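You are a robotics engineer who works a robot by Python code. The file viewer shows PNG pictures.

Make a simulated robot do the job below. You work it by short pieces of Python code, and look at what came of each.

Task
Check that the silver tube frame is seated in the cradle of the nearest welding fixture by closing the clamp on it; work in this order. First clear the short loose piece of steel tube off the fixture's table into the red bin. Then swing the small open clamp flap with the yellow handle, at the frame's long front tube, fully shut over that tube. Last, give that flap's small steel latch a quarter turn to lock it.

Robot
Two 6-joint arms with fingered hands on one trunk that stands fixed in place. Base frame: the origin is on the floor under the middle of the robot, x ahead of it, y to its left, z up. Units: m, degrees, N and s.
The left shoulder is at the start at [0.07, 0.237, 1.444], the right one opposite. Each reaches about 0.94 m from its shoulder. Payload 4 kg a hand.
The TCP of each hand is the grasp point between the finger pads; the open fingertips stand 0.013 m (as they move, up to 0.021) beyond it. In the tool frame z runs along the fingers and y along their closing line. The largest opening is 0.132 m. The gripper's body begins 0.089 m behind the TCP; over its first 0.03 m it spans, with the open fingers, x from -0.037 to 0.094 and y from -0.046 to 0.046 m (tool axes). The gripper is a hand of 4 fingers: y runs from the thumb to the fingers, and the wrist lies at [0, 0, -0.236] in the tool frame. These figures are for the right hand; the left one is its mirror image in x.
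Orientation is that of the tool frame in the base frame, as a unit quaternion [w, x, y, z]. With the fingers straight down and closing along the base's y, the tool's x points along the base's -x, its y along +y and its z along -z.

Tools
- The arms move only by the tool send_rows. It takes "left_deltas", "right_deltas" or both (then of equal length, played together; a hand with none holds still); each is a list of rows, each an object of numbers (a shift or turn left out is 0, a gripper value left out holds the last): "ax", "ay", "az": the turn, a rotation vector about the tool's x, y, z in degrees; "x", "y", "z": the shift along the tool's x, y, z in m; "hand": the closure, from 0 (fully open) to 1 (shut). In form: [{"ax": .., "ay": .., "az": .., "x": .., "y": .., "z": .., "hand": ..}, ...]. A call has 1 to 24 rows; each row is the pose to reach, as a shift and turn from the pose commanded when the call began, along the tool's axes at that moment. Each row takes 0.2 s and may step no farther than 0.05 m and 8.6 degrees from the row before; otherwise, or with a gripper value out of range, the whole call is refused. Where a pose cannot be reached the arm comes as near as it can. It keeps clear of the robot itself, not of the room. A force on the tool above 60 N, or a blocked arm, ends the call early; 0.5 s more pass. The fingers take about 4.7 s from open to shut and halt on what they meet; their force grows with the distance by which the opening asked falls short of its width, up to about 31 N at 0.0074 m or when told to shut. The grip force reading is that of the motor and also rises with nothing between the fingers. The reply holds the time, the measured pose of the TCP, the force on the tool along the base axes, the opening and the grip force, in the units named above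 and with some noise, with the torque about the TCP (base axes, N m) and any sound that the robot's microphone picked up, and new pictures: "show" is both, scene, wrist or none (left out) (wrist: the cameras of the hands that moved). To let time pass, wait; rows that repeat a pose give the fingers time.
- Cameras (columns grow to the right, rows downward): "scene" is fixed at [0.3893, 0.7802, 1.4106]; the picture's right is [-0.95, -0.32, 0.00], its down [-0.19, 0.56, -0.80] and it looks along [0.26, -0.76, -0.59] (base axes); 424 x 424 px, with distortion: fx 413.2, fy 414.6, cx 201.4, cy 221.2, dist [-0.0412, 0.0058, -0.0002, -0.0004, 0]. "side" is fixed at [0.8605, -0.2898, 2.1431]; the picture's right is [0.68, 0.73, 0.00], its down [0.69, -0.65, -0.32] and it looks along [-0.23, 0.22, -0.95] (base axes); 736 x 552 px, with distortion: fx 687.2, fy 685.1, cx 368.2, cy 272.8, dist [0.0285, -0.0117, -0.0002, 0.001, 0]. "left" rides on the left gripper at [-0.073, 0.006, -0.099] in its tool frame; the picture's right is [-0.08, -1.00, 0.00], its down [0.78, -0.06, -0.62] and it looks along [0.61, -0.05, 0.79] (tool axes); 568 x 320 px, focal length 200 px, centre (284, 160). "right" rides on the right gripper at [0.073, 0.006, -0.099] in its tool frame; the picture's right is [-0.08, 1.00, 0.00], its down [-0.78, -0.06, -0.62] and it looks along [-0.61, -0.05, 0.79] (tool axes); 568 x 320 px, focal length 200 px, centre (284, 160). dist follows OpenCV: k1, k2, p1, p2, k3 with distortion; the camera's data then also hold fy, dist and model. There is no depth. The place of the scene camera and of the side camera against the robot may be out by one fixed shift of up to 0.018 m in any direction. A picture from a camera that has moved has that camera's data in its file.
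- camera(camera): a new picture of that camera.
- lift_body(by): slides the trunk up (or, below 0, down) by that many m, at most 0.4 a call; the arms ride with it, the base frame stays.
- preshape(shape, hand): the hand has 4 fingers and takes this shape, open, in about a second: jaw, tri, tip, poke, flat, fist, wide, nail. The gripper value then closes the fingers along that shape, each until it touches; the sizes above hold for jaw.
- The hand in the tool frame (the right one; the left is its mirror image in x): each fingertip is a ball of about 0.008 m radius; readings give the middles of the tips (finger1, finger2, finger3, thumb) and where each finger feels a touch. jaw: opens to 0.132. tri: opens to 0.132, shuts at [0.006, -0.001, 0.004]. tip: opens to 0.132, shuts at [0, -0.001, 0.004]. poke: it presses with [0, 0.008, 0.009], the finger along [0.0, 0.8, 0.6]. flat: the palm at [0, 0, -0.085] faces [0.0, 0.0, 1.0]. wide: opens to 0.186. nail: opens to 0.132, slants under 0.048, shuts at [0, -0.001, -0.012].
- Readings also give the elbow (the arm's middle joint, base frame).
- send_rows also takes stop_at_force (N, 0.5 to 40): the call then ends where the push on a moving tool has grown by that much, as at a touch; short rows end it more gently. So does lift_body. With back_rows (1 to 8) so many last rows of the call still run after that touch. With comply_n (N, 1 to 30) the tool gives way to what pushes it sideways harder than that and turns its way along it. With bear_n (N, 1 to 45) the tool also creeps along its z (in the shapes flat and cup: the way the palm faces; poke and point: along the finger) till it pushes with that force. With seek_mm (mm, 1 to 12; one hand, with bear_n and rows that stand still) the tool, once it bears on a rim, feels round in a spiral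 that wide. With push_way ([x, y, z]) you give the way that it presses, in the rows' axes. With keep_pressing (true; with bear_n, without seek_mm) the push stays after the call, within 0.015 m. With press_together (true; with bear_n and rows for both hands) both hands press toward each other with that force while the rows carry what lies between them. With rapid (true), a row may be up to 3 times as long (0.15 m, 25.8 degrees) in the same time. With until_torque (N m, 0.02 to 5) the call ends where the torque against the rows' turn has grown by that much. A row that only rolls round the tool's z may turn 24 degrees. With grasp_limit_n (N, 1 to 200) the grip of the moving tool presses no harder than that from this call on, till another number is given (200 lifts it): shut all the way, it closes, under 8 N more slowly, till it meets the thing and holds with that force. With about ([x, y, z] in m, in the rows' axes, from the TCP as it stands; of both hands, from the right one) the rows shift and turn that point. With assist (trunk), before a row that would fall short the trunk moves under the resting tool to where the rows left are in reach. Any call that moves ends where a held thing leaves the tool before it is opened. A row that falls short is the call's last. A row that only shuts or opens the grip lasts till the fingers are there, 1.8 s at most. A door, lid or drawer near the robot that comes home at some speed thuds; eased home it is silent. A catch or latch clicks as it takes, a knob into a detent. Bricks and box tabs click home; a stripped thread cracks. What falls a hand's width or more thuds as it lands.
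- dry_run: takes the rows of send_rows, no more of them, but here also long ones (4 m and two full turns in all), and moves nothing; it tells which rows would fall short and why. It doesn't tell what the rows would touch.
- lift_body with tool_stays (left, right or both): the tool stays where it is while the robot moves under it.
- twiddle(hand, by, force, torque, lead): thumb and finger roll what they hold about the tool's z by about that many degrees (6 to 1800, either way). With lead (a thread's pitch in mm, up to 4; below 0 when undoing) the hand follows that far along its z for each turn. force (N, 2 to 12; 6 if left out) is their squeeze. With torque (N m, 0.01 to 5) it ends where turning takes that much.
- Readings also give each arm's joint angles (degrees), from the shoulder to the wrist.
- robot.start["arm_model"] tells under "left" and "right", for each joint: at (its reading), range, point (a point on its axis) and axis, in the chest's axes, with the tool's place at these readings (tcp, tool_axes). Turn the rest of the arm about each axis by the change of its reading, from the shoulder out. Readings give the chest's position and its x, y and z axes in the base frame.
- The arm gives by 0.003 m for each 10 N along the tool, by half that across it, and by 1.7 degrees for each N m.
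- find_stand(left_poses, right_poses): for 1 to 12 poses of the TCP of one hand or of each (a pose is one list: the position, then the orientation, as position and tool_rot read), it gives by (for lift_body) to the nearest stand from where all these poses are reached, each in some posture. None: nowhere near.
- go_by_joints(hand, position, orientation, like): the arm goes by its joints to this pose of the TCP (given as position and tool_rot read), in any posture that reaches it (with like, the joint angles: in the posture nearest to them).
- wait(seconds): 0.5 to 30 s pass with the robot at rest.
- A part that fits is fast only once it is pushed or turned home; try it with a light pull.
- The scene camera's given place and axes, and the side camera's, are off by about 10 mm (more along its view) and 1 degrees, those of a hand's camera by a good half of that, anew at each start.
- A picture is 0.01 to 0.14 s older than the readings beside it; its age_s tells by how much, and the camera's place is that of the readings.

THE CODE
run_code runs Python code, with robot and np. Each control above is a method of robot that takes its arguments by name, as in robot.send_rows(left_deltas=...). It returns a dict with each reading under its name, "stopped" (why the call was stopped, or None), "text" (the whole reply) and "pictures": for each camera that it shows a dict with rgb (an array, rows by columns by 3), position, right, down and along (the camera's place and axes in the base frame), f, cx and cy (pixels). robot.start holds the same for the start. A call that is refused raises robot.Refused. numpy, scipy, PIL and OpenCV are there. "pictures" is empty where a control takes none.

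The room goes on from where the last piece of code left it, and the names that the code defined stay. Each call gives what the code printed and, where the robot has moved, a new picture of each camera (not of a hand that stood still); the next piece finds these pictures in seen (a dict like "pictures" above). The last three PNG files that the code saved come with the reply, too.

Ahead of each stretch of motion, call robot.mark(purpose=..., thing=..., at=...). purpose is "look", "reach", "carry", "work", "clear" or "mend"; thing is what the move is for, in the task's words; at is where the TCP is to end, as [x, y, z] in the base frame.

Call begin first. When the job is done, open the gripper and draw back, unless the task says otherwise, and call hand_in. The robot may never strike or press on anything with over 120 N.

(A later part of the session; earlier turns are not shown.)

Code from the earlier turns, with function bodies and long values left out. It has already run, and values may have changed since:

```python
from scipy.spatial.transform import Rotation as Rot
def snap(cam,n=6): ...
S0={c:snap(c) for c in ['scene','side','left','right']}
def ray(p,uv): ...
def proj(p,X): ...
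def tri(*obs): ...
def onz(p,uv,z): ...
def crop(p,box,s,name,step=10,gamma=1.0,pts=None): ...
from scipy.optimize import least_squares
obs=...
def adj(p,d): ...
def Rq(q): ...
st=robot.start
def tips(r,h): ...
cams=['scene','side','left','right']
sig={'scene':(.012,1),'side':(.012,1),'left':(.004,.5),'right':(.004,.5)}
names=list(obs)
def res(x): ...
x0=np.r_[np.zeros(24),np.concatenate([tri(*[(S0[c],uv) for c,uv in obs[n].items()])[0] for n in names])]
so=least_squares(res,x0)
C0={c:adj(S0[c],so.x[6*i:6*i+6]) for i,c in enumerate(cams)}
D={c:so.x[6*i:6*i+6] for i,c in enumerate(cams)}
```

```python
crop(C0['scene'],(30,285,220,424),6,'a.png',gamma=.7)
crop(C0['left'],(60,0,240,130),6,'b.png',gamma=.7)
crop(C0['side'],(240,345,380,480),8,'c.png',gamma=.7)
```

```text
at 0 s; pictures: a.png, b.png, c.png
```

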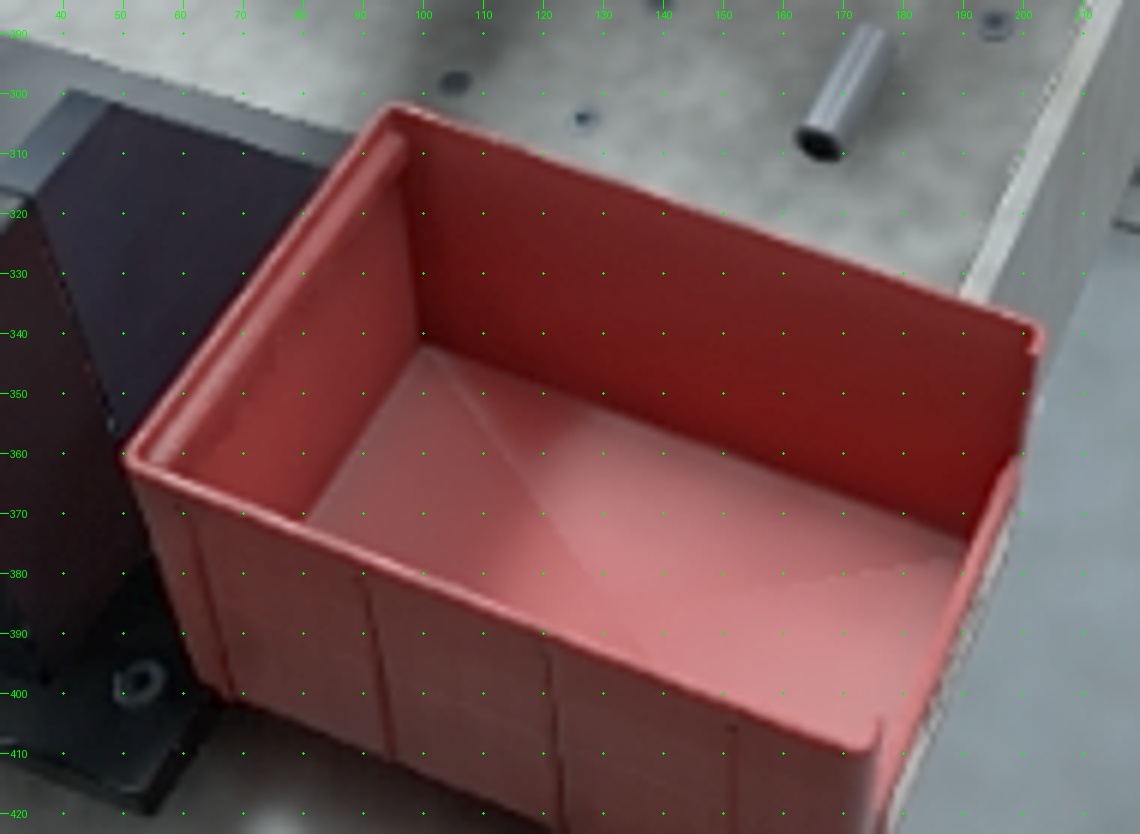

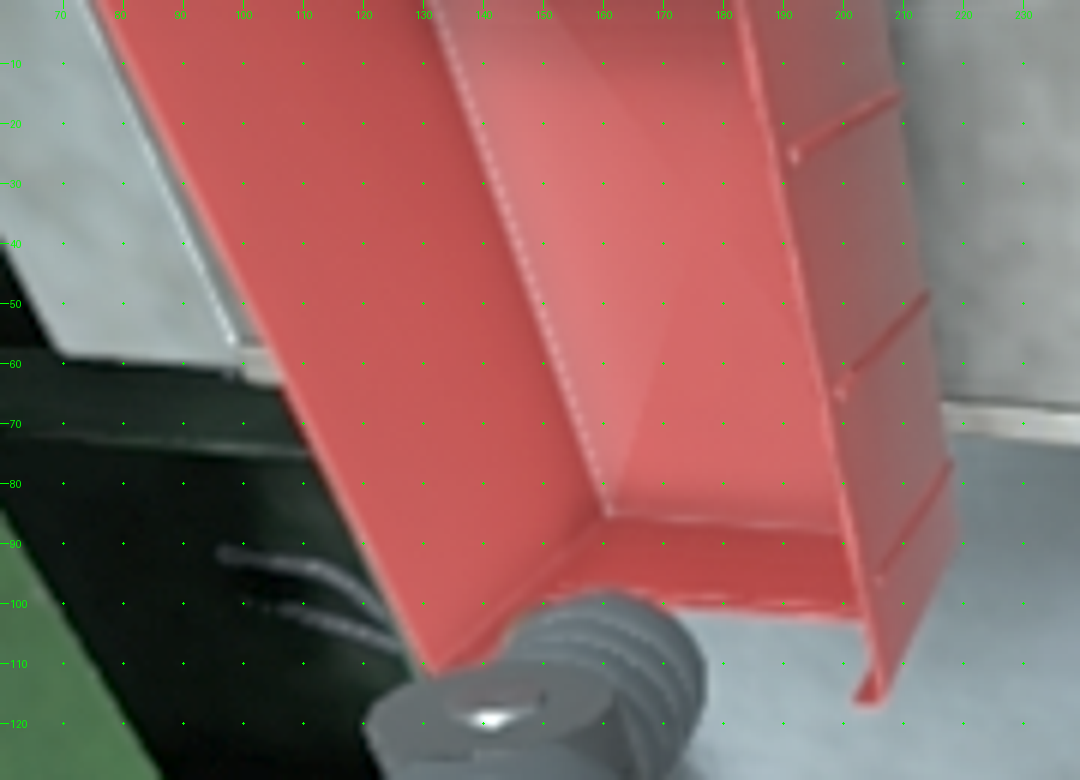

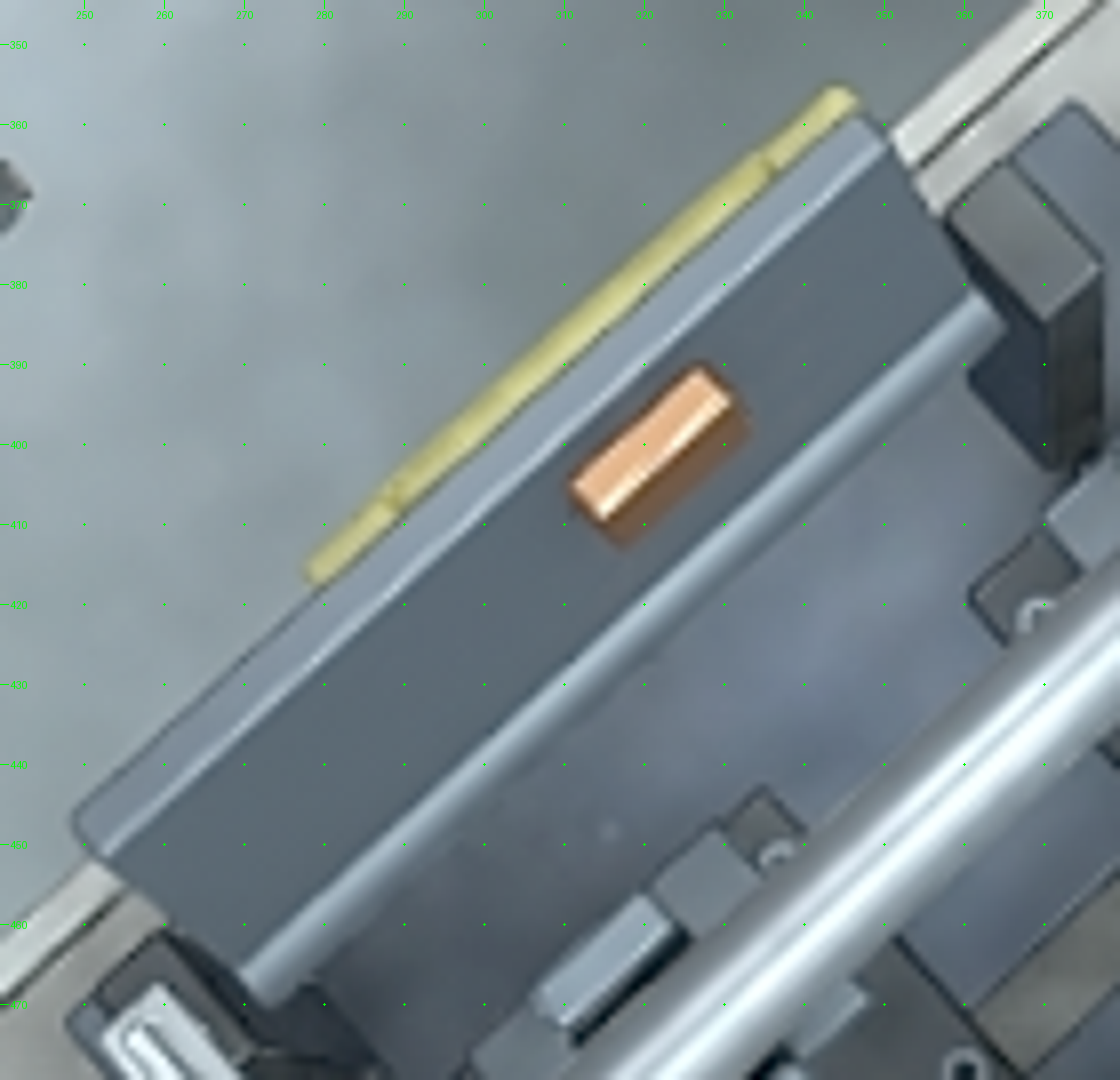

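```python
def T(C=None,**k):
    C=C or C0
    return tri(*[(C[c],uv) for c,uv in k.items()])
print('bin rear right',T(scene=(95.5,302),side=(562.5,265.5)))
print('bin rear left',T(scene=(50.5,361),side=(610,221.5)))
print('bin front right',T(scene=(203,339),left=(206,117)))
print('bin floor rr',T(scene=(100,341.5),side=(552,280)), onz(C0['scene'],(100,341.5),.65), onz(C0['left'],(161,85.5),.65))
print('flap top right front',T(side=(248.3,447),right=(294,205)))
print('flap top right rear',T(side=(252,451.5),right=(294.5,212.5)))
print('flap top left front',T(side=(346.5,359),scene=(226,127)))
print('flap top left rear',T(side=(350.3,362.3),scene=(222,125.5)))
print('handle block R top',T(side=(278,415),right=(347,183.5)))
print('handle corner R',T(scene=(246,145),right=(344,137)))
print('handle corner L',T(scene=(235,163),left=(513,121),right=(413,130)))
print('latch plate front right',T(side=(252,474.3),right=(272.8,181.8)))
print('latch plate front left',T(side=(259.3,467.3),right=(284,181)))
print('latch plate rear left',T(side=(280.5,492),right=(286.3,204)))
print('latch fin front',T(side=(256.3,473.5),right=(279.5,196.5)))
print('latch fin rear',T(side=(274,494.5),right=(281.3,215.3)))
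print('R post top front right',T(side=(251,468),right=(275.5,171.5)))
print('R post top front left',T(side=(259.5,461),right=(286.5,171)))
print('crossbar front left',T(side=(493,304.8),left=(333,2.5)), T(side=(493,304.8),scene=(150,217)))
print('copper',T(side=(330.5,394.3),scene=(221,121)))
crop(C0['side'],(400,280,680,552),4,'a.png',gamma=.8,step=20)
crop(C0['scene'],(0,40,230,260),5,'b.png',gamma=.7,step=20)
crop(C0['right'],(150,130,400,320),4.5,'c.png',gamma=.8,step=20)
```

```text
bin rear right (array([0.7858, 0.2993, 0.7875]), [0.0005, 0.0005])
bin rear left (array([0.788 , 0.4467, 0.7859]), [0.0016, 0.0016])
bin front right (array([0.5549, 0.2998, 0.7691]), [0.0007, 0.0007])
bin floor rr (array([0.7882, 0.3082, 0.6715]), [0.0022, 0.0022]) [0.8018 0.2956 0.65  ] [0.5696 0.4408 0.65  ]
flap top right front (array([ 0.6588, -0.3979,  0.9875]), [0.0001, 0.0001])
flap top right rear (array([ 0.669 , -0.3979,  0.9907]), [0.0, 0.0])
flap top left front (array([ 0.6601, -0.1812,  0.9842]), [0.0003, 0.0003])
flap top left rear (array([ 0.6699, -0.1804,  0.9873]), [0.0009, 0.0009])
handle block R top (array([ 0.6491, -0.33  ,  0.9666]), [0.0008, 0.0008])
handle corner R (array([ 0.6365, -0.3144,  0.8782]), [0.0013, 0.0013])
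handle corner L (array([ 0.637 , -0.2056,  0.8719]), [0.0017, 0.0031, 0.0018])
latch plate front right (array([ 0.6862, -0.4288,  0.9176]), [0.0002, 0.0002])
latch plate front left (array([ 0.6859, -0.4117,  0.9177]), [0.0003, 0.0003])
latch plate rear left (array([ 0.7416, -0.4117,  0.9174]), [0.0002, 0.0002])
latch fin front (array([ 0.6936, -0.4194,  0.942 ]), [0.0004, 0.0004])
latch fin rear (array([ 0.7396, -0.42  ,  0.9417]), [0.0003, 0.0003])
R post top front right (array([ 0.6753, -0.4242,  0.9061]), [0.0002, 0.0002])
R post top front left (array([ 0.6762, -0.4064,  0.9054]), [0.0003, 0.0003])
crossbar front left (array([0.7538, 0.1033, 0.8812]), [0.0007, 0.0007]) (array([0.7515, 0.1042, 0.8747]), [0.0027, 0.0027])
copper (array([ 0.6879, -0.2399,  0.974 ]), [0.0035, 0.0035])
at 0 s; pictures: a.png, b.png, c.png
```

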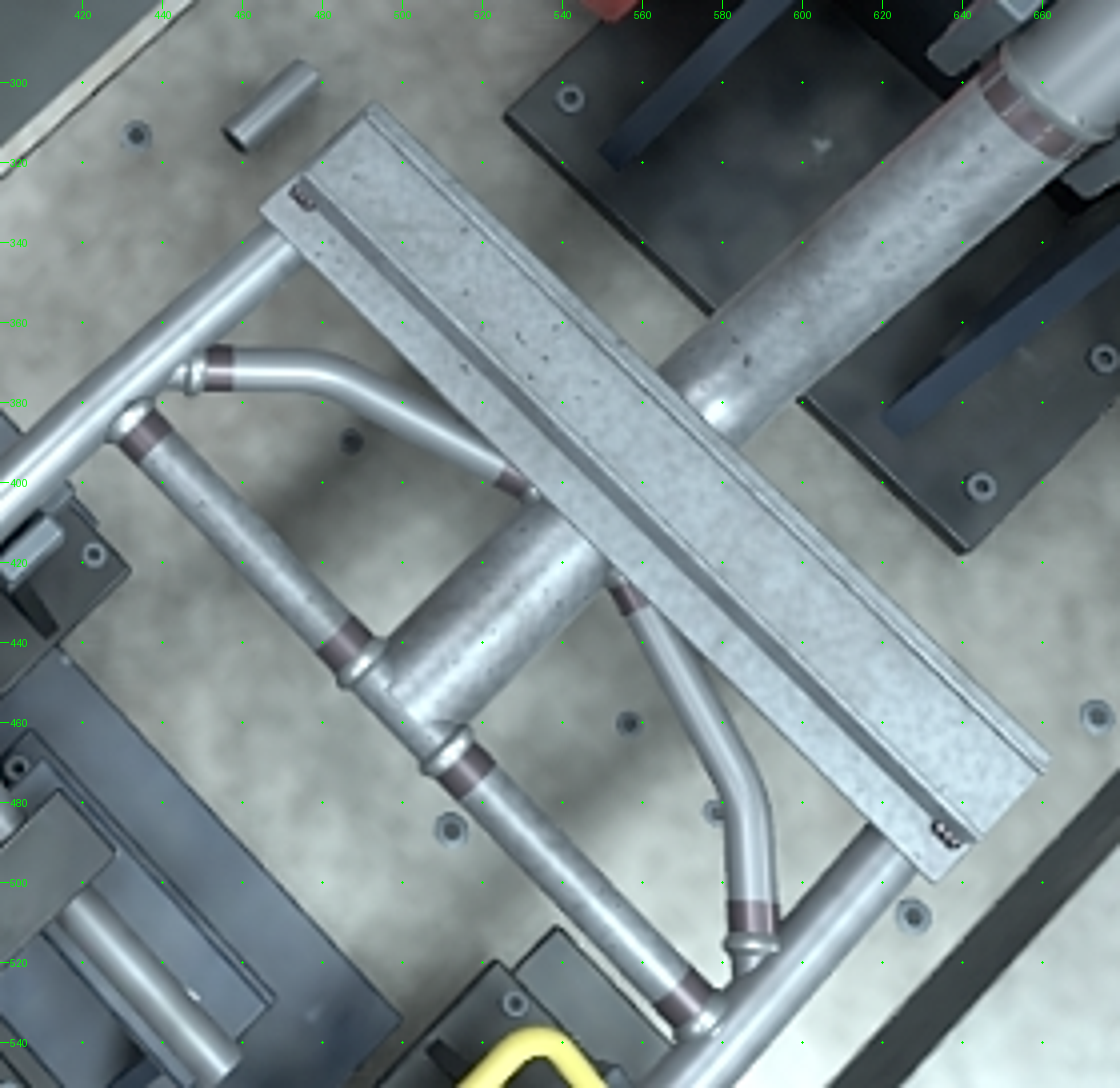

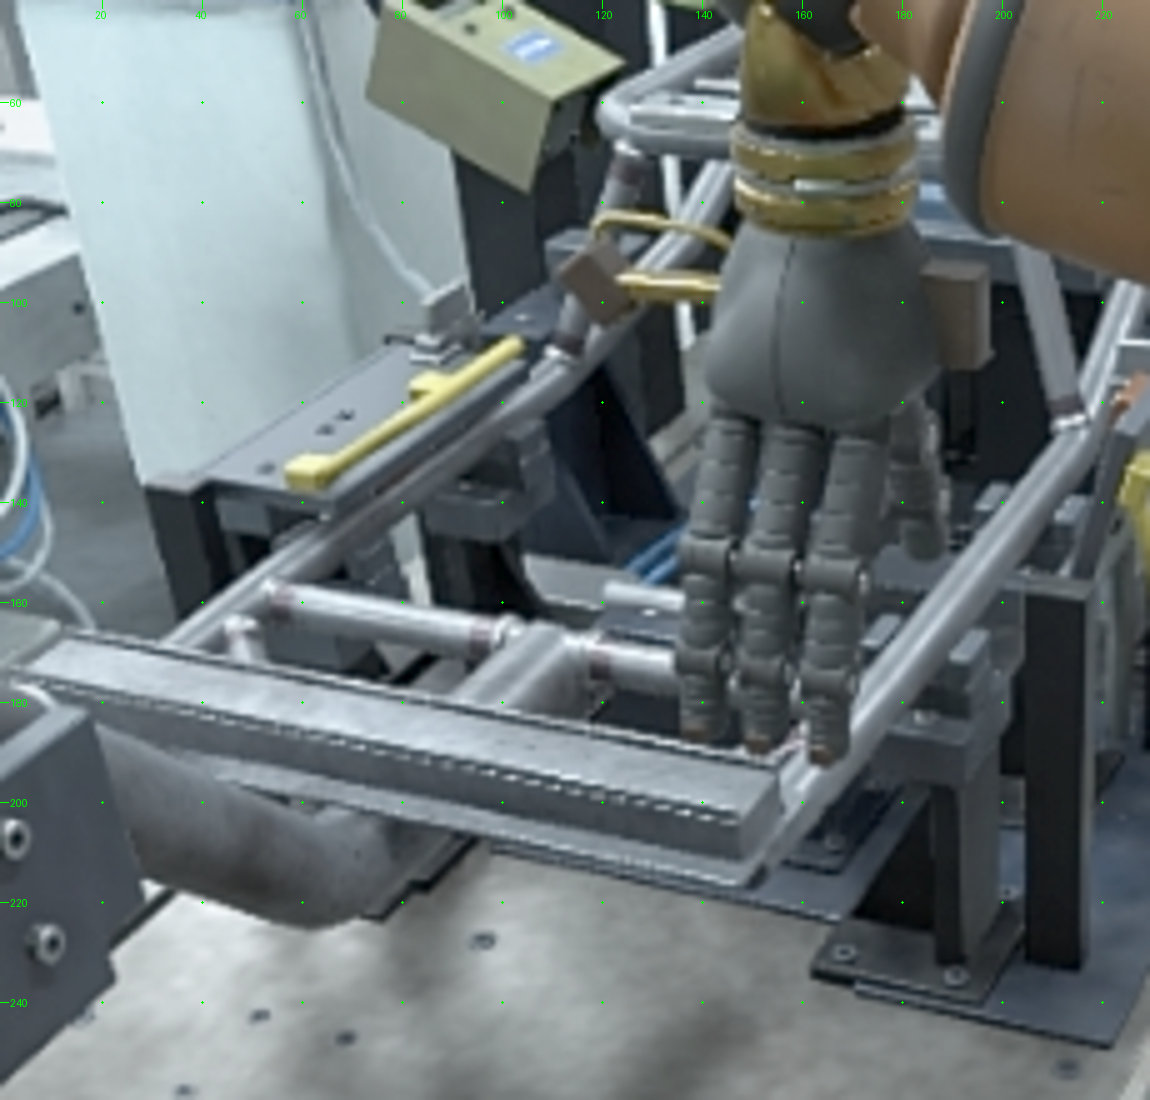

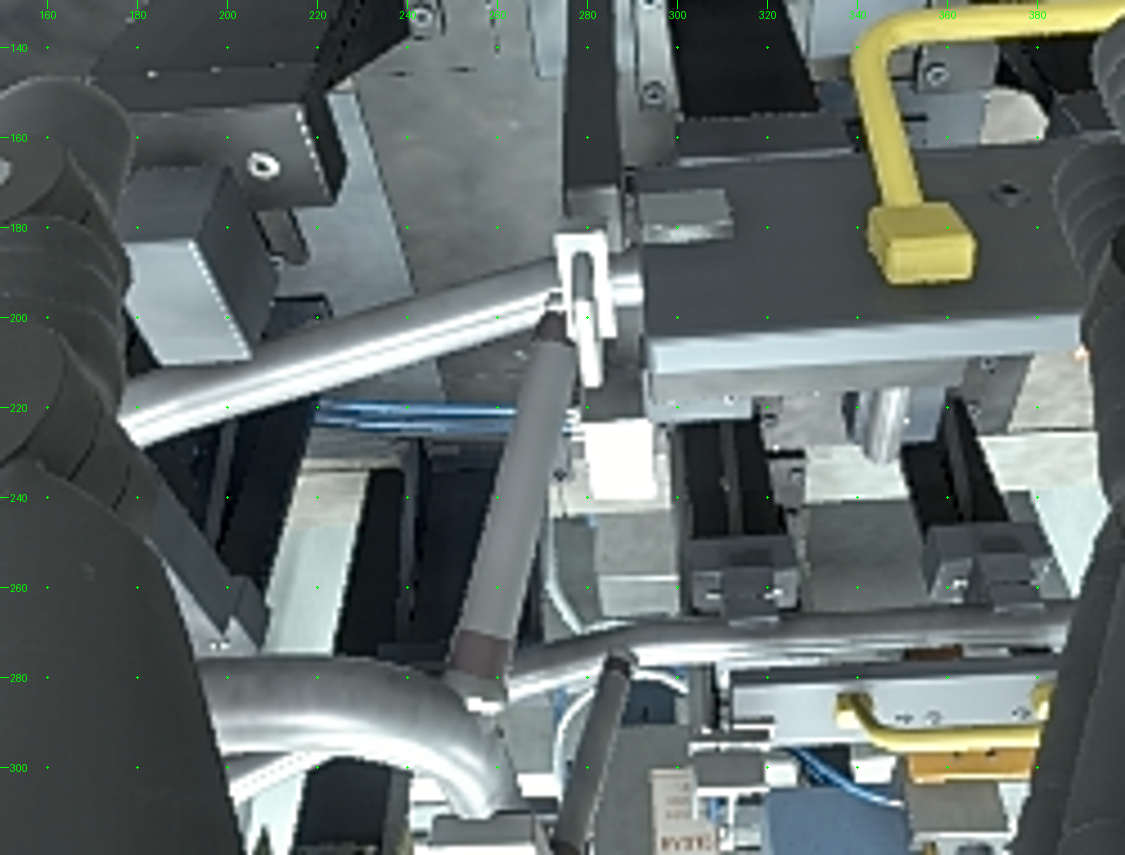

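```python
from scipy.spatial.transform import Slerp
from scipy.interpolate import PchipInterpolator
AM=robot.start['arm_model']
def fk(h,q,chest):
    m=AM[h];R=np.eye(3);t=np.zeros(3);pts=[]
    for i in range(7):
        a=np.array(m['axis'][i]);p=np.array(m['point'][i])
        pts.append(R@p+t+chest)
        Ri=Rot.from_rotvec(a*np.radians(q[i]-m['at'][i])).as_matrix()
        t=R@(p-Ri@p)+t;R=R@Ri
    return R@np.array(m['tcp'])+t+chest, R@np.array(m['tool_axes']).T, pts
def ik(h,p,R,cz,q0=None):
    m=AM[h];idx=[0,1,3,4,5,6];q0=np.array(m['at'] if q0 is None else q0,float)
    lo=np.array(m['range'])[idx,0];hi=np.array(m['range'])[idx,1];ch=np.array([0,0,cz])
    def f(x):
        q=np.zeros(7);q[idx]=x;pp,RR,_=fk(h,q,ch)
        return np.r_[(pp-p)*100,(Rot.from_matrix(RR)*R.inv()).as_rotvec()*20]
    s=least_squares(f,np.clip(q0[idx],lo+.1,hi-.1),bounds=(lo,hi))
    q=np.zeros(7);q[idx]=s.x
    return q.round(1),round(float(np.linalg.norm(s.fun)),2),fk(h,q,ch)[2][3].round(3)
DOWN=Rot.from_matrix(np.diag([-1.,1,-1]))
def ori(yaw=0,tilt=0,roll=0):
    # yaw about base z, then tilt: fingers swing toward +x ; roll about base x
    return Rot.from_euler('x',roll,degrees=True)*Rot.from_euler('y',-tilt,degrees=True)*Rot.from_euler('z',yaw,degrees=True)*DOWN
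def quat(R): x,y,z,w=R.as_quat(); return [float(w),float(x),float(y),float(z)]
for cz in [1.24,1.2,1.16,1.12]:
    print(cz)
    for p,R in [((.698,.13,.665),ori(-90,8)),((.68,.135,.72),ori(-90,8)),((.68,.373,.675),ori(0,5)),((.68,.373,.84),ori(0,5))]:
        print('  ',ik('left',np.array(p),R,cz))
print(robot.find_stand(left_poses=[[.698,.13,.665]+quat(ori(-90,8)),[.68,.373,.675]+quat(ori(0,5))])['text'])
for cz in [1.4,1.3,1.2,1.16]:
    print(cz);q=None
    for p,R in [((.56,-.26,.875),ori(-90,90)),((.637,-.26,.875),ori(-90,90)),((.647,-.26,.92),ori(-90,50)),((.695,-.26,.946),ori(-90,5)),((.715,-.42,.94),ori(0,0)),((.715,-.42,.94),ori(-90,0)),((.695,-.40,.94),ori(90,0)),((.715,-.42,.94),ori(-180,0))]:
        r=ik('right',np.array(p),R,cz,[20,20,0,80,0,-60,0]);print('  ',r)
```

```text
1.24
   (array([ 46.5,  -9.1,   0. ,  27.7,  -7.7, -66.7,   8.8]), 0.0, array([0.348, 0.18 , 1.019]))
   (array([ 37. , -10. ,   0. ,  53.8,  -8.8, -83.3,   5.9]), 0.0, array([0.307, 0.174, 0.977]))
   (array([ 44.5,  11.9,   0. ,  32.6,   9.5, -73. ,  79.6]), 0.0, array([0.338, 0.31 , 1.012]))
   (array([  42.4,   14.7,    0. ,   63.8,   11.9, -101.9,   83.4]), 0.0, array([0.327, 0.328, 1.006]))
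1.2
   (array([ 42.4,  -9.7,   0. ,  42. ,  -8.2, -76.9,   7.4]), 0.0, array([0.331, 0.176, 0.96 ]))
   (array([ 36.9, -10.6,   0. ,  60.6,  -9.3, -89.9,   5.2]), 0.0, array([0.306, 0.171, 0.938]))
   (array([ 41.5,  12.6,   0. ,  44.7,  10.2, -82. ,  81. ]), 0.0, array([0.325, 0.315, 0.959]))
   (array([  44.4,   15.2,    0. ,   67. ,   12.2, -107.1,   83.9]), 0.0, array([0.334, 0.331, 0.975]))
1.16
   (array([ 41.1, -10.3,   0. ,  50.9,  -8.6, -84.5,   6.5]), 0.0, array([0.325, 0.173, 0.915]))
   (array([ 37.8, -11.1,   0. ,  65.8,  -9.7, -96. ,   4.6]), 0.0, array([0.31 , 0.168, 0.901]))
   (array([ 40.7,  13.3,   0. ,  52.8,  10.8, -89.2,  82. ]), 0.0, array([0.321, 0.32 , 0.916]))
   (array([  47. ,   15.5,    0. ,   69.3,   12.4, -112. ,   84.1]), 0.0, array([0.343, 0.333, 0.948]))
1.12
   (array([ 41.2, -10.8,   0. ,  57.3,  -9. , -91. ,   5.8]), 0.0, array([0.325, 0.17 , 0.876]))
   (array([  39.3,  -11.6,    0. ,   69.9,  -10.1, -101.6,    4. ]), 0.0, array([0.316, 0.165, 0.869]))
   (array([ 41. ,  14. ,   0. ,  58.7,  11.3, -95.5,  82.7]), 0.0, array([0.321, 0.324, 0.879]))
   (array([  49.8,   16. ,    0. ,   70.6,   12.9, -115. ,   84.3]), 0.65, array([0.353, 0.336, 0.922]))
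by: -0.4
1.4
   (array([-12.1,   2.9,   0. ,  77.9,   1.5,  24.2,   1.5]), 0.0, array([ 0.025, -0.255,  1.044]))
   (array([ 0.1,  2.5,  0. , 65.9, -0. , 24. ,  2.6]), 0.0, array([ 0.101, -0.253,  1.042]))
   (array([  3.7,   3.8,   0. ,  95.9,   3.4, -49.6,   0.5]), 0.0, array([ 0.124, -0.26 ,  1.045]))
   (array([ 42. ,   2.4,   0. ,  57.5,   1.9, -94.6,  -1.3]), 0.0, array([ 0.333, -0.251,  1.155]))
   (array([  65.6,   15.1,    0. ,   10.2,    6.3,  -76. , -105.2]), 0.31, array([ 0.398, -0.33 ,  1.286]))
   (array([ 65.6,  15.1,   0. ,  10.2,   6.3, -76. , -15.2]), 0.32, array([ 0.398, -0.33 ,  1.286]))
   (array([ 51.8,  14.5,   0. ,  36.6,   8.9, -89.4, 168.4]), 0.0, array([ 0.362, -0.327,  1.211]))
   (array([ 65.6,  15.1,   0. ,  10.2,   6.3, -76. ,  74.7]), 0.31, array([ 0.398, -0.33 ,  1.286]))
1.3
   (array([-18. ,   4.1,   0. , 100.5,   9.6,   7.5,  -5.7]), 0.0, array([-0.011, -0.262,  0.951]))
   (array([-5.9,  3.4,  0. , 90. ,  3.4,  5.9,  0. ]), 0.0, array([ 0.064, -0.258,  0.941]))
   (array([  7.2,   4.8,   0. , 108.9,   3.9, -66.1,   1.7]), 0.0, array([ 0.146, -0.267,  0.95 ]))
   (array([  46. ,    2.6,    0. ,   67.4,    2.1, -108.5,   -1. ]), 0.0, array([ 0.349, -0.253,  1.074]))
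   (array([  59.9,   16.5,    0. ,   37.9,    8.3,  -98.7, -103.1]), 0.0, array([ 0.383, -0.338,  1.155]))
   (array([ 59.9,  16.5,   0. ,  37.8,   8.3, -98.7, -13.1]), 0.0, array([ 0.383, -0.338,  1.155]))
   (array([  52.9,   15.9,    0. ,   51.2,    9.8, -105. ,  169.8]), 0.0, array([ 0.363, -0.335,  1.118]))
   (array([ 59.9,  16.5,   0. ,  37.9,   8.3, -98.7,  76.9]), 0.0, array([ 0.383, -0.338,  1.155]))
1.2
   (array([-19.2,   6. ,   0. , 118.2, -12.2,  -9.3,  17.7]), 0.0, array([-0.018, -0.274,  0.853]))
   (array([ -6.7,   4.7,   0. , 107.5,  -2.8, -10.9,   7.5]), 0.0, array([ 0.059, -0.266,  0.842]))
   (array([ 15.2,   5.9,   0. , 117.4,   4.8, -82.5,   2.7]), 0.0, array([ 0.193, -0.273,  0.864]))
   (array([  53. ,    2.8,    0. ,   70. ,    2.3, -115. ,   -1. ]), 2.14, array([ 0.374, -0.254,  1.01 ]))
   (array([  65.2,   17.1,    0. ,   44.5,    7.6, -110.6, -102.9]), 0.0, array([ 0.394, -0.342,  1.085]))
   (array([  65.2,   17.1,    0. ,   44.5,    7.6, -110.6,  -12.9]), 0.0, array([ 0.394, -0.342,  1.085]))
   (array([  60.1,   16.5,    0. ,   54.4,    9.2, -115. ,  169.6]), 0.58, array([ 0.383, -0.338,  1.056]))
   (array([  65.2,   17.1,    0. ,   44.5,    7.6, -110.6,   77.1]), 0.0, array([ 0.394, -0.342,  1.085]))
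1.16
   (array([-18.4,   7. ,   0. , 124.3,  -7.9, -16.2,  14.2]), 0.0, array([-0.013, -0.28 ,  0.813]))
   (array([ -5.6,   5.3,   0. , 113.2,  -1.7, -17.6,   6.9]), 0.0, array([ 0.066, -0.27 ,  0.802]))
   (array([ 19.6,   6.2,   0. , 119.5,   5.3, -88.9,   3. ]), 0.0, array([ 0.218, -0.275,  0.835]))
   (array([  56.8,    2.9,    0. ,   68.4,    2.5, -115. ,   -1. ]), 3.89, array([ 0.386, -0.255,  0.991]))
   (array([  68.7,   17.1,    0. ,   44.7,    6.7, -114.1, -103.2]), 0.0, array([ 0.4  , -0.342,  1.065]))
   (array([  68.7,   17.1,    0. ,   44.6,    6.7, -114.1,  -13.3]), 0.0, array([ 0.4  , -0.342,  1.065]))
   (array([  67.5,   16. ,    0. ,   46.3,    7.1, -115. ,  168.1]), 2.03, array([ 0.4  , -0.336,  1.057]))
   (array([  68.7,   17.1,    0. ,   44.7,    6.7, -114.1,   76.7]), 0.0, array([ 0.4  , -0.342,  1.065]))
at 0 s; pictures: scene, side
```

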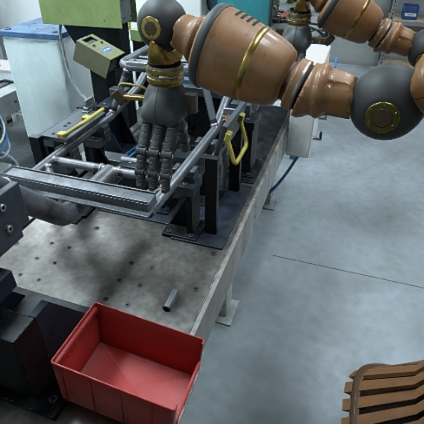

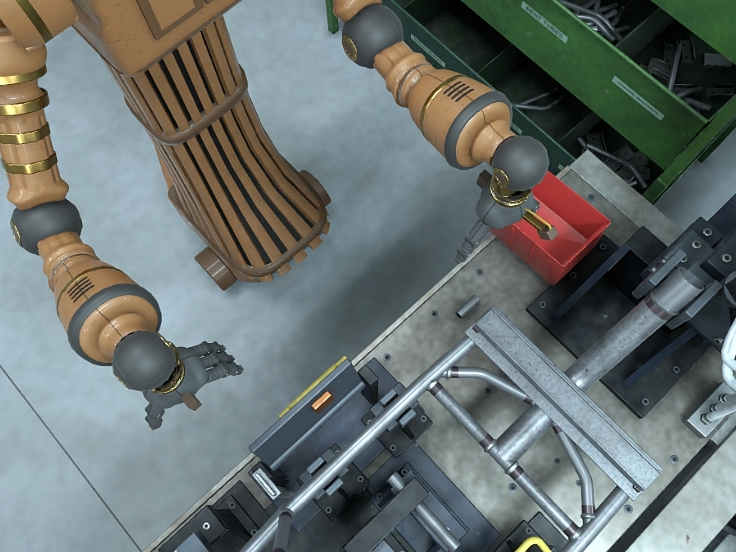

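```python
last=dict(robot.start)
def upd(r):
    last.update({k:v for k,v in r.items() if k!='pictures'}); return r
def pose(h): return np.array(last[h+'_position'],float),Rq(last[h+'_tool_rot'])
def torows(base,poses,hand=None):
    p0,R0=base;rows=[]
    for i,(p,R) in enumerate(poses):
        d=R0.inv().apply(np.array(p)-p0);a=np.degrees((R0.inv()*R).as_rotvec())
        row=dict(x=float(d[0]),y=float(d[1]),z=float(d[2]),ax=float(a[0]),ay=float(a[1]),az=float(a[2]))
        hv=hand[i] if isinstance(hand,(list,np.ndarray)) else hand
        if hv is not None: row['hand']=float(hv)
        rows.append(row)
    return rows
def path(base,wps,n,ease=.7,ts=None):
    W=[base]+[(np.array(p,float),R) for p,R in wps]
    if ts is None:
        L=[max(np.linalg.norm(b[0]-a[0])/.04,np.degrees((a[1].inv()*b[1]).magnitude())/8.6,1e-3) for a,b in zip(W,W[1:])]
        ts=np.r_[0,np.cumsum(L)]/sum(L)
    f=PchipInterpolator(ts,np.array([w[0] for w in W]));sl=Slerp(ts,Rot.concatenate([w[1] for w in W]))
    u=np.arange(1,n+1)-.5;k=max(n*ease/3,1e-3)
    v=np.minimum(1,np.minimum(u+.3,n-u+.3)/k);s=np.clip(np.cumsum(v)/v.sum(),0,ts[-1])
    return [(f(t),sl(t)) for t in s]
def steps(base,ps):
    W=[base]+ps
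    return round(max(np.linalg.norm(b[0]-a[0]) for a,b in zip(W,W[1:])),4),round(max(np.degrees((a[1].inv()*b[1]).magnitude()) for a,b in zip(W,W[1:])),2)
def send(h,ps,hand=None,base=None,**k):
    base=base or pose(h)
    r=upd(robot.send_rows(**{h+'_deltas':torows(base,ps,hand)},**k));print(r['text']);return r
def boxd(p,lo,hi): return np.linalg.norm(np.maximum(0,np.maximum(np.array(lo)-p,p-np.array(hi))))
def spheres(h,w):
    s=-1 if h=='left' else 1;y=w/2+.008
    L=[((s*.078,.006,-.104),.02),((0,0,-.236),.042),((0,0,-.18),.036),((0,0,-.12),.05),((-s*.045,0,-.12),.02)]
    for x in(-.023,.023): L+=[((x,y,.005),.009),((x,max(y,.035),-.045),.014)]
    return L+[((0,-y,.005),.009),((0,-max(y,.035),-.045),.015)]
def clear(h,ps,boxes,w):
    return {n:round(min(boxd(p+R.apply(c),*b)-r for p,R in ps for c,r in spheres(h,w)),3) for n,b in boxes.items()}
BX={'bar':((.752,.02,.865),(1.2,.104,.915)),'ftube':((.755,-.45,.84),(.79,.08,.88)),'binR':((.555,.295,.645),(.79,.303,.787)),'binL':((.555,.442,.645),(.79,.45,.787)),'binB':((.782,.3,.645),(.8,.45,.787)),'post':((.676,-.174,.645),(.71,-.155,.902))}
G=ori(-90,7)
def plan1(b): return path(b,[((.655,.147,.795),ori(-40,5)),((.688,.131,.715),G)],16)
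b=(pose('left')[0]-[0,0,.21],pose('left')[1]);ps=plan1(b)
cl=clear('left',ps,BX,.11);print(steps(b,ps),cl)
assert min(cl.values())>.012
robot.mark(purpose='reach',thing='short loose piece of steel tube',at=[.698,.130,.665])
r=upd(robot.lift_body(by=-.21));print(r['text'])
r=send('left',plan1(pose('left')),hand=.66)
```

```text
(np.float64(0.0143), np.float64(7.01)) {'bar': np.float64(0.011), 'ftube': np.float64(0.035), 'binR': np.float64(0.074), 'binL': np.float64(0.22), 'binB': np.float64(0.122), 'post': np.float64(0.188)}
Traceback (most recent call last):
  File "code9", line 43, in <module>
    assert min(cl.values())>.012
           ^^^^^^^^^^^^^^^^^^^^^
AssertionError
at 0 s; pictures: none, as the robot has not moved
```

```python
def plan1(b): return path(b,[((.648,.150,.80),ori(-35,4)),((.686,.131,.712),G)],16)
ps=plan1(b)
cl=clear('left',ps,BX,.11);print(steps(b,ps),cl,[clear('left',[q],{'bar':BX['bar']},.11)['bar'] for q in ps])
assert min(cl.values())>.012
robot.mark(purpose='reach',thing='short loose piece of steel tube',at=[.698,.130,.665])
r=upd(robot.lift_body(by=-.21));print(r['text'])
r=send('left',plan1(pose('left')),hand=.66)
```

```text
(np.float64(0.015), np.float64(7.0)) {'bar': np.float64(0.018), 'ftube': np.float64(0.04), 'binR': np.float64(0.071), 'binL': np.float64(0.217), 'binB': np.float64(0.122), 'post': np.float64(0.188)} [np.float64(0.033), np.float64(0.029), np.float64(0.023), np.float64(0.018), np.float64(0.018), np.float64(0.022), np.float64(0.026), np.float64(0.032), np.float64(0.037), np.float64(0.042), np.float64(0.047), np.float64(0.052), np.float64(0.05), np.float64(0.045), np.float64(0.043), np.float64(0.042)]
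time_s: 3.1
left_position: [0.6742, 0.1489, 0.8389]
left_tool_rot: [-0.001, 0.0, 1.0, -0.001]
left_contact_force: [0.0, -0.5, -0.3]
left_torque: [0.03, -0.01, -0.03]
left_grip_width: 0.1318
left_grip_force: 0.0
left_shape: jaw
left_fingertips: [[-0.0225, 0.0734, 0.0055], [-0.0007, 0.0742, 0.0039], [0.0234, 0.0739, 0.005], [0.0001, -0.076, 0.0047]]
left_joint angles: [44.5, -9.4, 0.0, 62.5, -7.0, -107.2, 94.6]
left_elbow: [0.3412, 0.18, 1.0017]
right_position: [0.5418, -0.4024, 0.837]
right_tool_rot: [0.003, 0.001, 1.0, 0.001]
right_contact_force: [-0.4, 0.4, 0.9]
right_torque: [-0.02, -0.02, 0.0]
right_grip_width: 0.1321
right_grip_force: 0.0
right_shape: jaw
right_fingertips: [[0.0229, 0.0735, 0.0053], [0.0001, 0.0741, 0.0049], [-0.0236, 0.0732, 0.005], [-0.0007, -0.0752, 0.0045]]
right_joint angles: [22.3, 26.9, 0.0, 93.6, 27.7, -115.3, -88.1]
right_elbow: [0.2182, -0.3986, 0.9487]
trunk travel left (down, up): [-0.717, 0.223]
chest position: [0.0, 0.0003, 1.2349]
chest axes: [[1.0, -0.0002, 0.0], [0.0002, 1.0, -0.0001], [0.0, 0.0001, 1.0]]
time_s: 6.8
left_position: [0.6856, 0.1306, 0.7092]
left_tool_rot: [0.045, 0.705, 0.706, 0.045]
left_contact_force: [0.6, -0.1, 0.1]
left_torque: [0.02, -0.01, 0.04]
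left_grip_width: 0.0441
left_grip_force: 0.0
left_shape: jaw
left_fingertips: [[-0.0227, 0.0301, 0.0052], [0.0, 0.0297, 0.0048], [0.0229, 0.0303, 0.0051], [-0.0005, -0.0326, 0.0041]]
left_joint angles: [39.4, -10.2, 0.0, 49.2, -8.8, -81.8, 6.8]
left_elbow: [0.3192, 0.1732, 0.9786]
right_position: [0.5423, -0.4026, 0.8368]
right_tool_rot: [0.003, 0.001, 1.0, 0.001]
right_contact_force: [-0.3, 0.1, -0.3]
right_torque: [-0.01, -0.01, 0.06]
right_grip_width: 0.1321
right_grip_force: 0.0
right_shape: jaw
right_fingertips: [[0.0229, 0.0735, 0.0053], [0.0001, 0.0741, 0.0049], [-0.0236, 0.0732, 0.005], [-0.0007, -0.0752, 0.0045]]
right_joint angles: [22.3, 26.9, 0.0, 93.6, 27.7, -115.2, -88.1]
right_elbow: [0.2182, -0.3986, 0.9487]
left joints allow a turn about the tool's z of: [180.0, -160.0]
trunk travel left (down, up): [-0.717, 0.223]
chest position: [0.0004, 0.0001, 1.2348]
chest axes: [[1.0, -0.0002, -0.0004], [0.0002, 1.0, 0.0001], [0.0004, -0.0001, 1.0]]
at 7 s; pictures: scene, right, left, side
```

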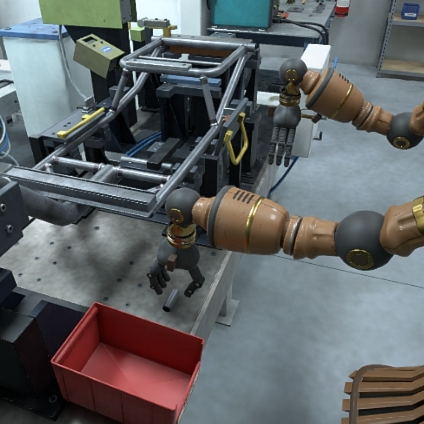

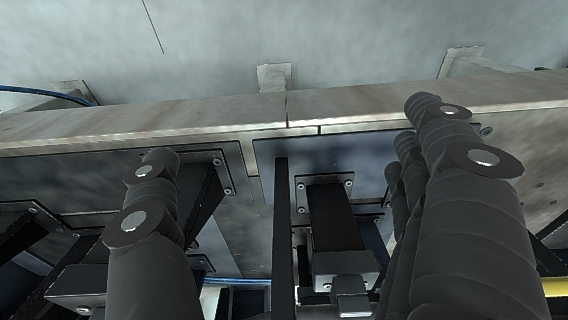

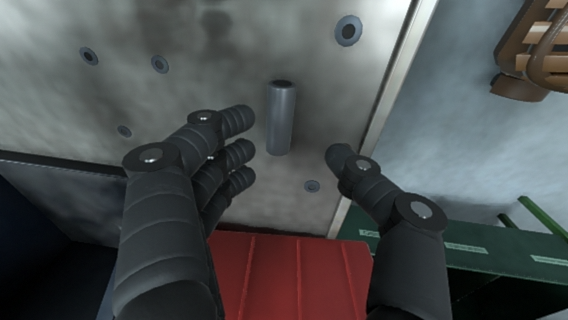

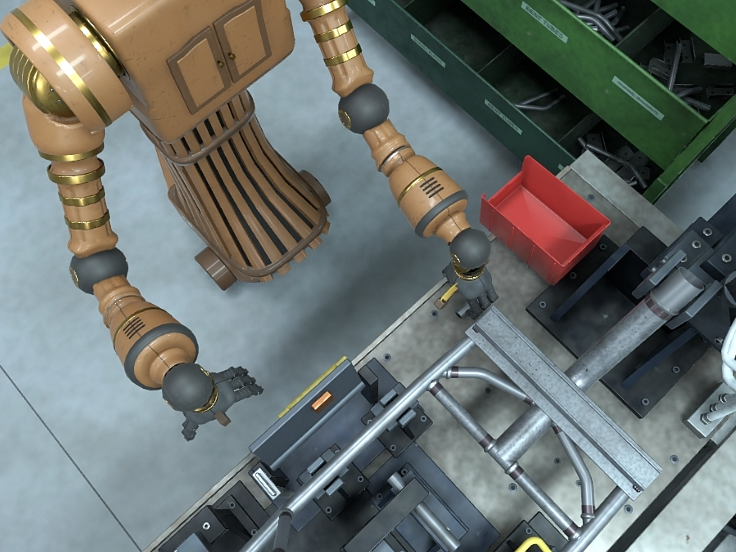

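```python
S1={c:snap(c) for c in ['scene','side','left','right']}
X0=dict(zip(names,so.x[24:].reshape(-1,3)))
crop(S1['left'],(220,0,390,210),5,'a.png',gamma=.7,pts=proj(S1['left'],np.r_[[X0[k] for k in ['h1','h2','tubeA','tubeB']],tips(last,'left')]))
crop(S1['right'],(240,110,510,260),4,'b.png',gamma=.6,pts=proj(S1['right'],[X0[k] for k in ['h3','pfr','s4','s5','s6','s3']]))
crop(S1['scene'],(170,30,290,170),8,'c.png',gamma=.6)
```

```text
at 7 s; pictures: a.png, b.png, c.png
```

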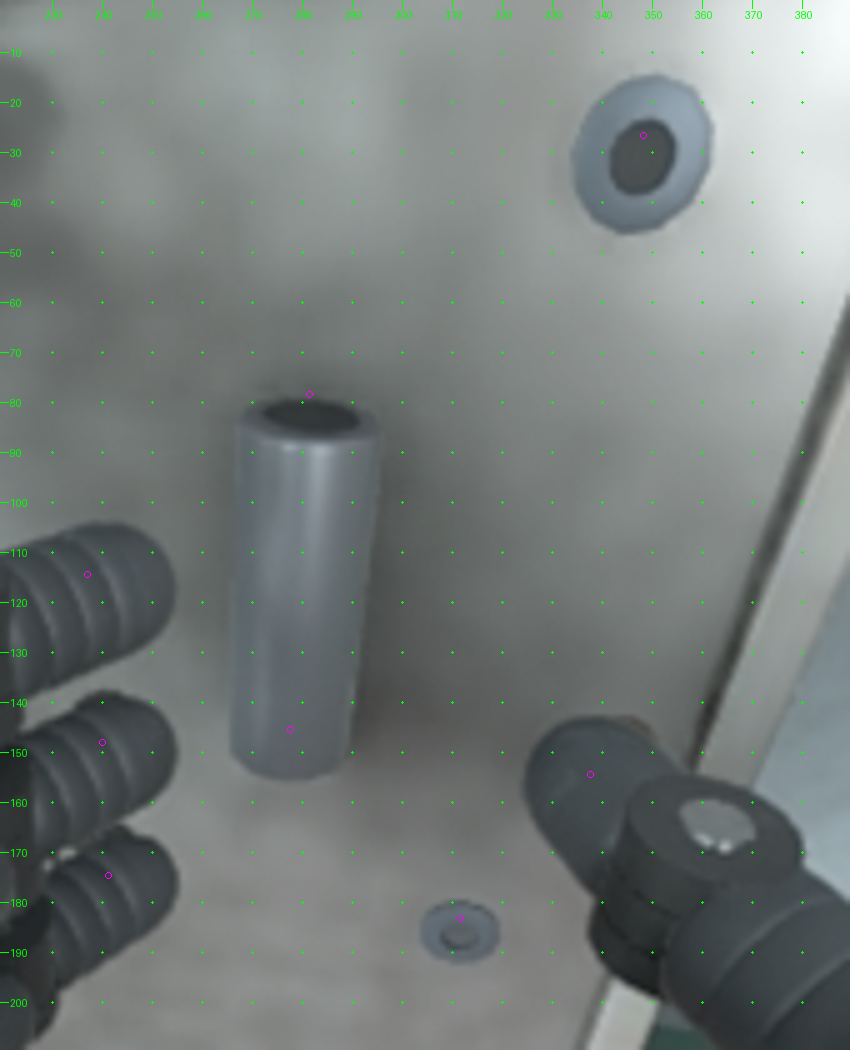

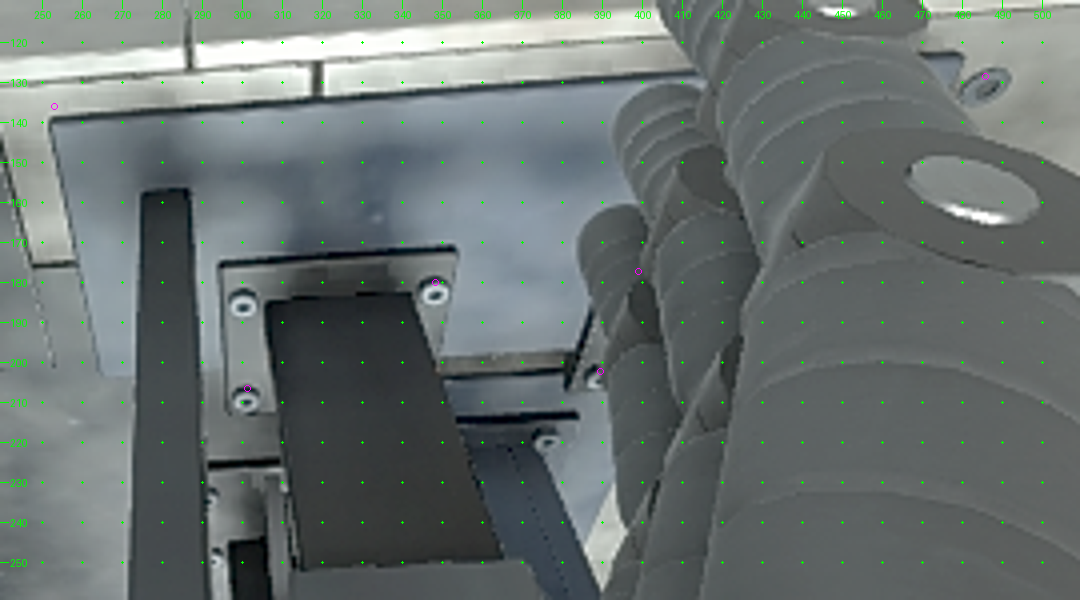

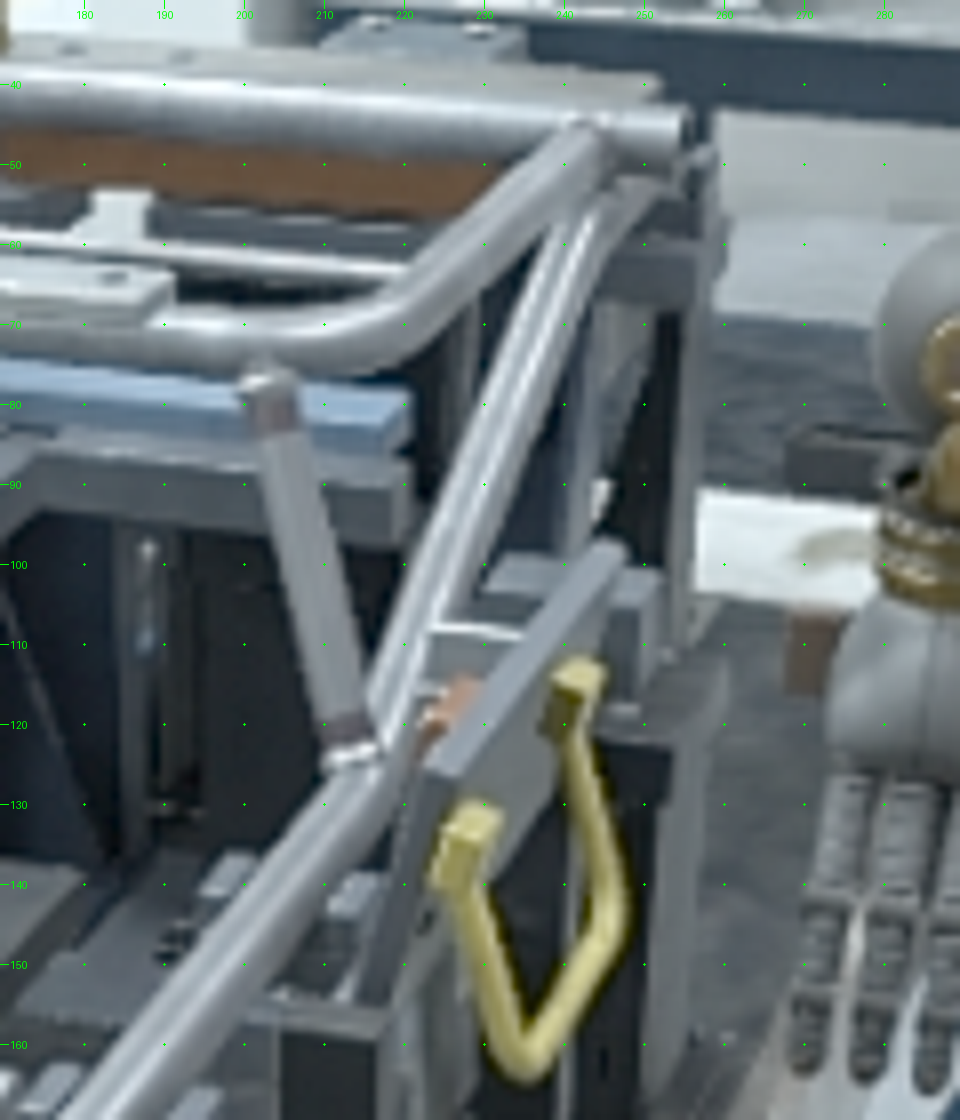

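```python
V={'scene':('scene',S0['scene']),'side':('side',S0['side']),'left':('left',S0['left']),'right':('right',S0['right']),'l1':('left',S1['left']),'r1':('right',S1['right'])}
obs['h1']['l1']=(311.5,186);obs['h2']['l1']=(348,31);obs['tubeA']['l1']=(281.3,82.8);obs['tubeB']['l1']=(277.7,148.3)
obs['h3']['r1']=(485.5,131.2);obs['pfr']['r1']=(251.8,139.3);obs['pfl']['r1']=(480,122.8);obs['s5']['r1']=(348,183);obs['s6']['r1']=(300.8,210)
def adjc(p,d):
    A=np.array([p['right'],p['down'],p['along']]).T
    return adj(p,np.r_[A@d[:3],A@d[3:]])
def BA(extra=None):
    global D,CV,X0
    names=list(obs);vs=[v for v in V if V[v][0] in('left','right')];nv=24+6*len(vs)
    def mk(x):
        C={}
        for v,(c,p) in V.items():
            d=x[6*cams.index(c):][:6].copy()
            if v in vs: d=d+x[24+6*vs.index(v):][:6]
            C[v]=adjc(p,d)
        return C
    def res(x):
        r=[];C=mk(x)
        for i,c in enumerate(cams):
            d=x[6*i:6*i+6];r+=list(d[:3]/sig[c][0])+list(np.degrees(d[3:])/sig[c][1])
        for i,v in enumerate(vs):
            d=x[24+6*i:][:6];r+=list(d[:3]/.0004)+list(np.degrees(d[3:])/.08)
        X=dict(zip(names,x[nv:].reshape(-1,3)))
        for v in V:
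            ns=[n for n in names if v in obs[n]]
            if ns: r+=list(((proj(C[v],[X[n] for n in ns])-np.array([obs[n][v] for n in ns]))/.5).ravel())
        r+=[(X['h1'][2]-X[k][2])/.0005 for k in('h2','h3')]+[(X['pfl'][2]-X['pfr'][2])/.0005,(X['tubeA'][2]-X['tubeB'][2])/.0005]+[(X['s1'][2]-X['s%d'%k][2])/.001 for k in range(2,7)]
        if extra: r+=extra(X,C)
        return np.array(r)
    x0=np.r_[np.zeros(nv),np.concatenate([tri(*[(V[c][1],uv) for c,uv in obs[n].items()])[0] for n in names])]
    s=least_squares(res,x0,loss='soft_l1',f_scale=2,x_scale=.001);print('cost',s.cost)
    D={c:s.x[6*i:6*i+6] for i,c in enumerate(cams)};CV=mk(s.x);X0=dict(zip(names,s.x[nv:].reshape(-1,3)))
    sd=np.sqrt(np.diag(np.linalg.inv(s.jac.T@s.jac)))[nv:].reshape(-1,3)
    for c in cams: print(c,D[c][:3].round(4),np.degrees(D[c][3:]).round(2))
    for n,e in zip(names,sd): print(n,X0[n].round(4),e.round(4))
BA()
p=CV['l1'];print('dia',29*((X0['tubeA']-p['position'])@p['along'])/199.5)
```

```text
cost 7.795630007482348
scene [-0.0001 -0.006   0.0112] [ 0.43 -0.55 -0.1 ]
side [-0.0024  0.0032 -0.0015] [-0.46 -0.77 -0.03]
left [-0.002   0.001  -0.0029] [ 0.02 -0.02  0.24]
right [ 0.0034 -0.0015  0.0025] [-0.08  0.46  0.26]
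h1 [0.6598 0.2118 0.6513] [0.0017 0.0018 0.0034]
h2 [0.6592 0.0669 0.6512] [0.0015 0.0014 0.0034]
h3 [ 0.6593 -0.0779  0.6513] [0.0017 0.0017 0.0034]
pfl [ 0.6407 -0.0996  0.6559] [0.0017 0.0018 0.0035]
pfr [ 0.6405 -0.4561  0.6559] [0.003  0.0027 0.0035]
s1 [ 0.739  -0.1129  0.6714] [0.0019 0.0022 0.0036]
s2 [ 0.8096 -0.1141  0.6712] [0.002  0.0021 0.0037]
s3 [ 0.809  -0.2024  0.6713] [0.0023 0.0022 0.0037]
s4 [ 0.7392 -0.2022  0.6713] [0.0021 0.002  0.0037]
s5 [ 0.7387 -0.2941  0.6716] [0.0024 0.0022 0.0036]
s6 [ 0.8091 -0.3821  0.6714] [0.0029 0.0026 0.0036]
tfl [ 0.6773 -0.1527  0.9052] [0.0017 0.0023 0.0034]
trl [ 0.7106 -0.1532  0.9039] [0.0017 0.0024 0.0034]
trr [ 0.711  -0.1714  0.9046] [0.0018 0.0024 0.0034]
tfr [ 0.677  -0.1714  0.9042] [0.0018 0.0024 0.0035]
tubeA [0.6998 0.102  0.6613] [0.0016 0.0015 0.0034]
tubeB [0.6992 0.1611 0.6611] [0.0016 0.0017 0.0034]
dia 0.021415463279607697
at 7 s; pictures: none, as the robot has not moved
```

```python
def brief(r,h):
    print('stopped:',r['stopped'])
    o='right' if h=='left' else 'left'
    print('\n'.join(l for l in r['text'].split('\n') if not l.startswith((o,'chest axes','trunk',h+'_elbow'))))
def send(h,ps,hand=None,base=None,**k):
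    base=base or pose(h)
    r=upd(robot.send_rows(**{h+'_deltas':torows(base,ps,hand)},**k));brief(r,h);return r
G=ori(-90,3)
print(ik('left',np.array([.70,.1315,.662]),G,1.235))
b=pose('left')
ps=path(b,[((.7005,.1315,.674),G)],8,ease=.01)+[(np.array([.7005,.1315,z]),G) for z in [.6715,.6695,.668,.6668,.6656,.6645]]
r=send('left',ps,hand=.70,stop_at_force=3)
```

```text
(array([ 56.1,  -8.5,   0. ,  10.2,  -5.7, -62.4,   9.3]), 0.65, array([0.381, 0.184, 1.064]))
stopped: None
time_s: 8.9
left_position: [0.7014, 0.1305, 0.6773]
left_tool_rot: [0.021, 0.706, 0.708, 0.02]
left_contact_force: [0.2, 0.4, 0.4]
left_torque: [0.03, -0.02, 0.02]
left_grip_width: 0.0396
left_grip_force: 0.1
left_shape: jaw
left_fingertips: [[-0.0227, 0.0273, 0.0046], [0.0, 0.0272, 0.0048], [0.0224, 0.0265, 0.0057], [0.0002, -0.0285, 0.0025]]
left_joint angles: [57.9, -8.6, 0.0, 9.4, -5.4, -64.4, 9.5]
left hand out of reach, approached as far as the arm can: row 8 (row 8: the arm is stretched; short by 0.003 m and 0.0 degrees)
left joints allow a turn about the tool's z of: [180.0, -160.0]
chest position: [-0.0005, -0.0006, 1.234]
at 9 s; pictures: scene, left, side
```

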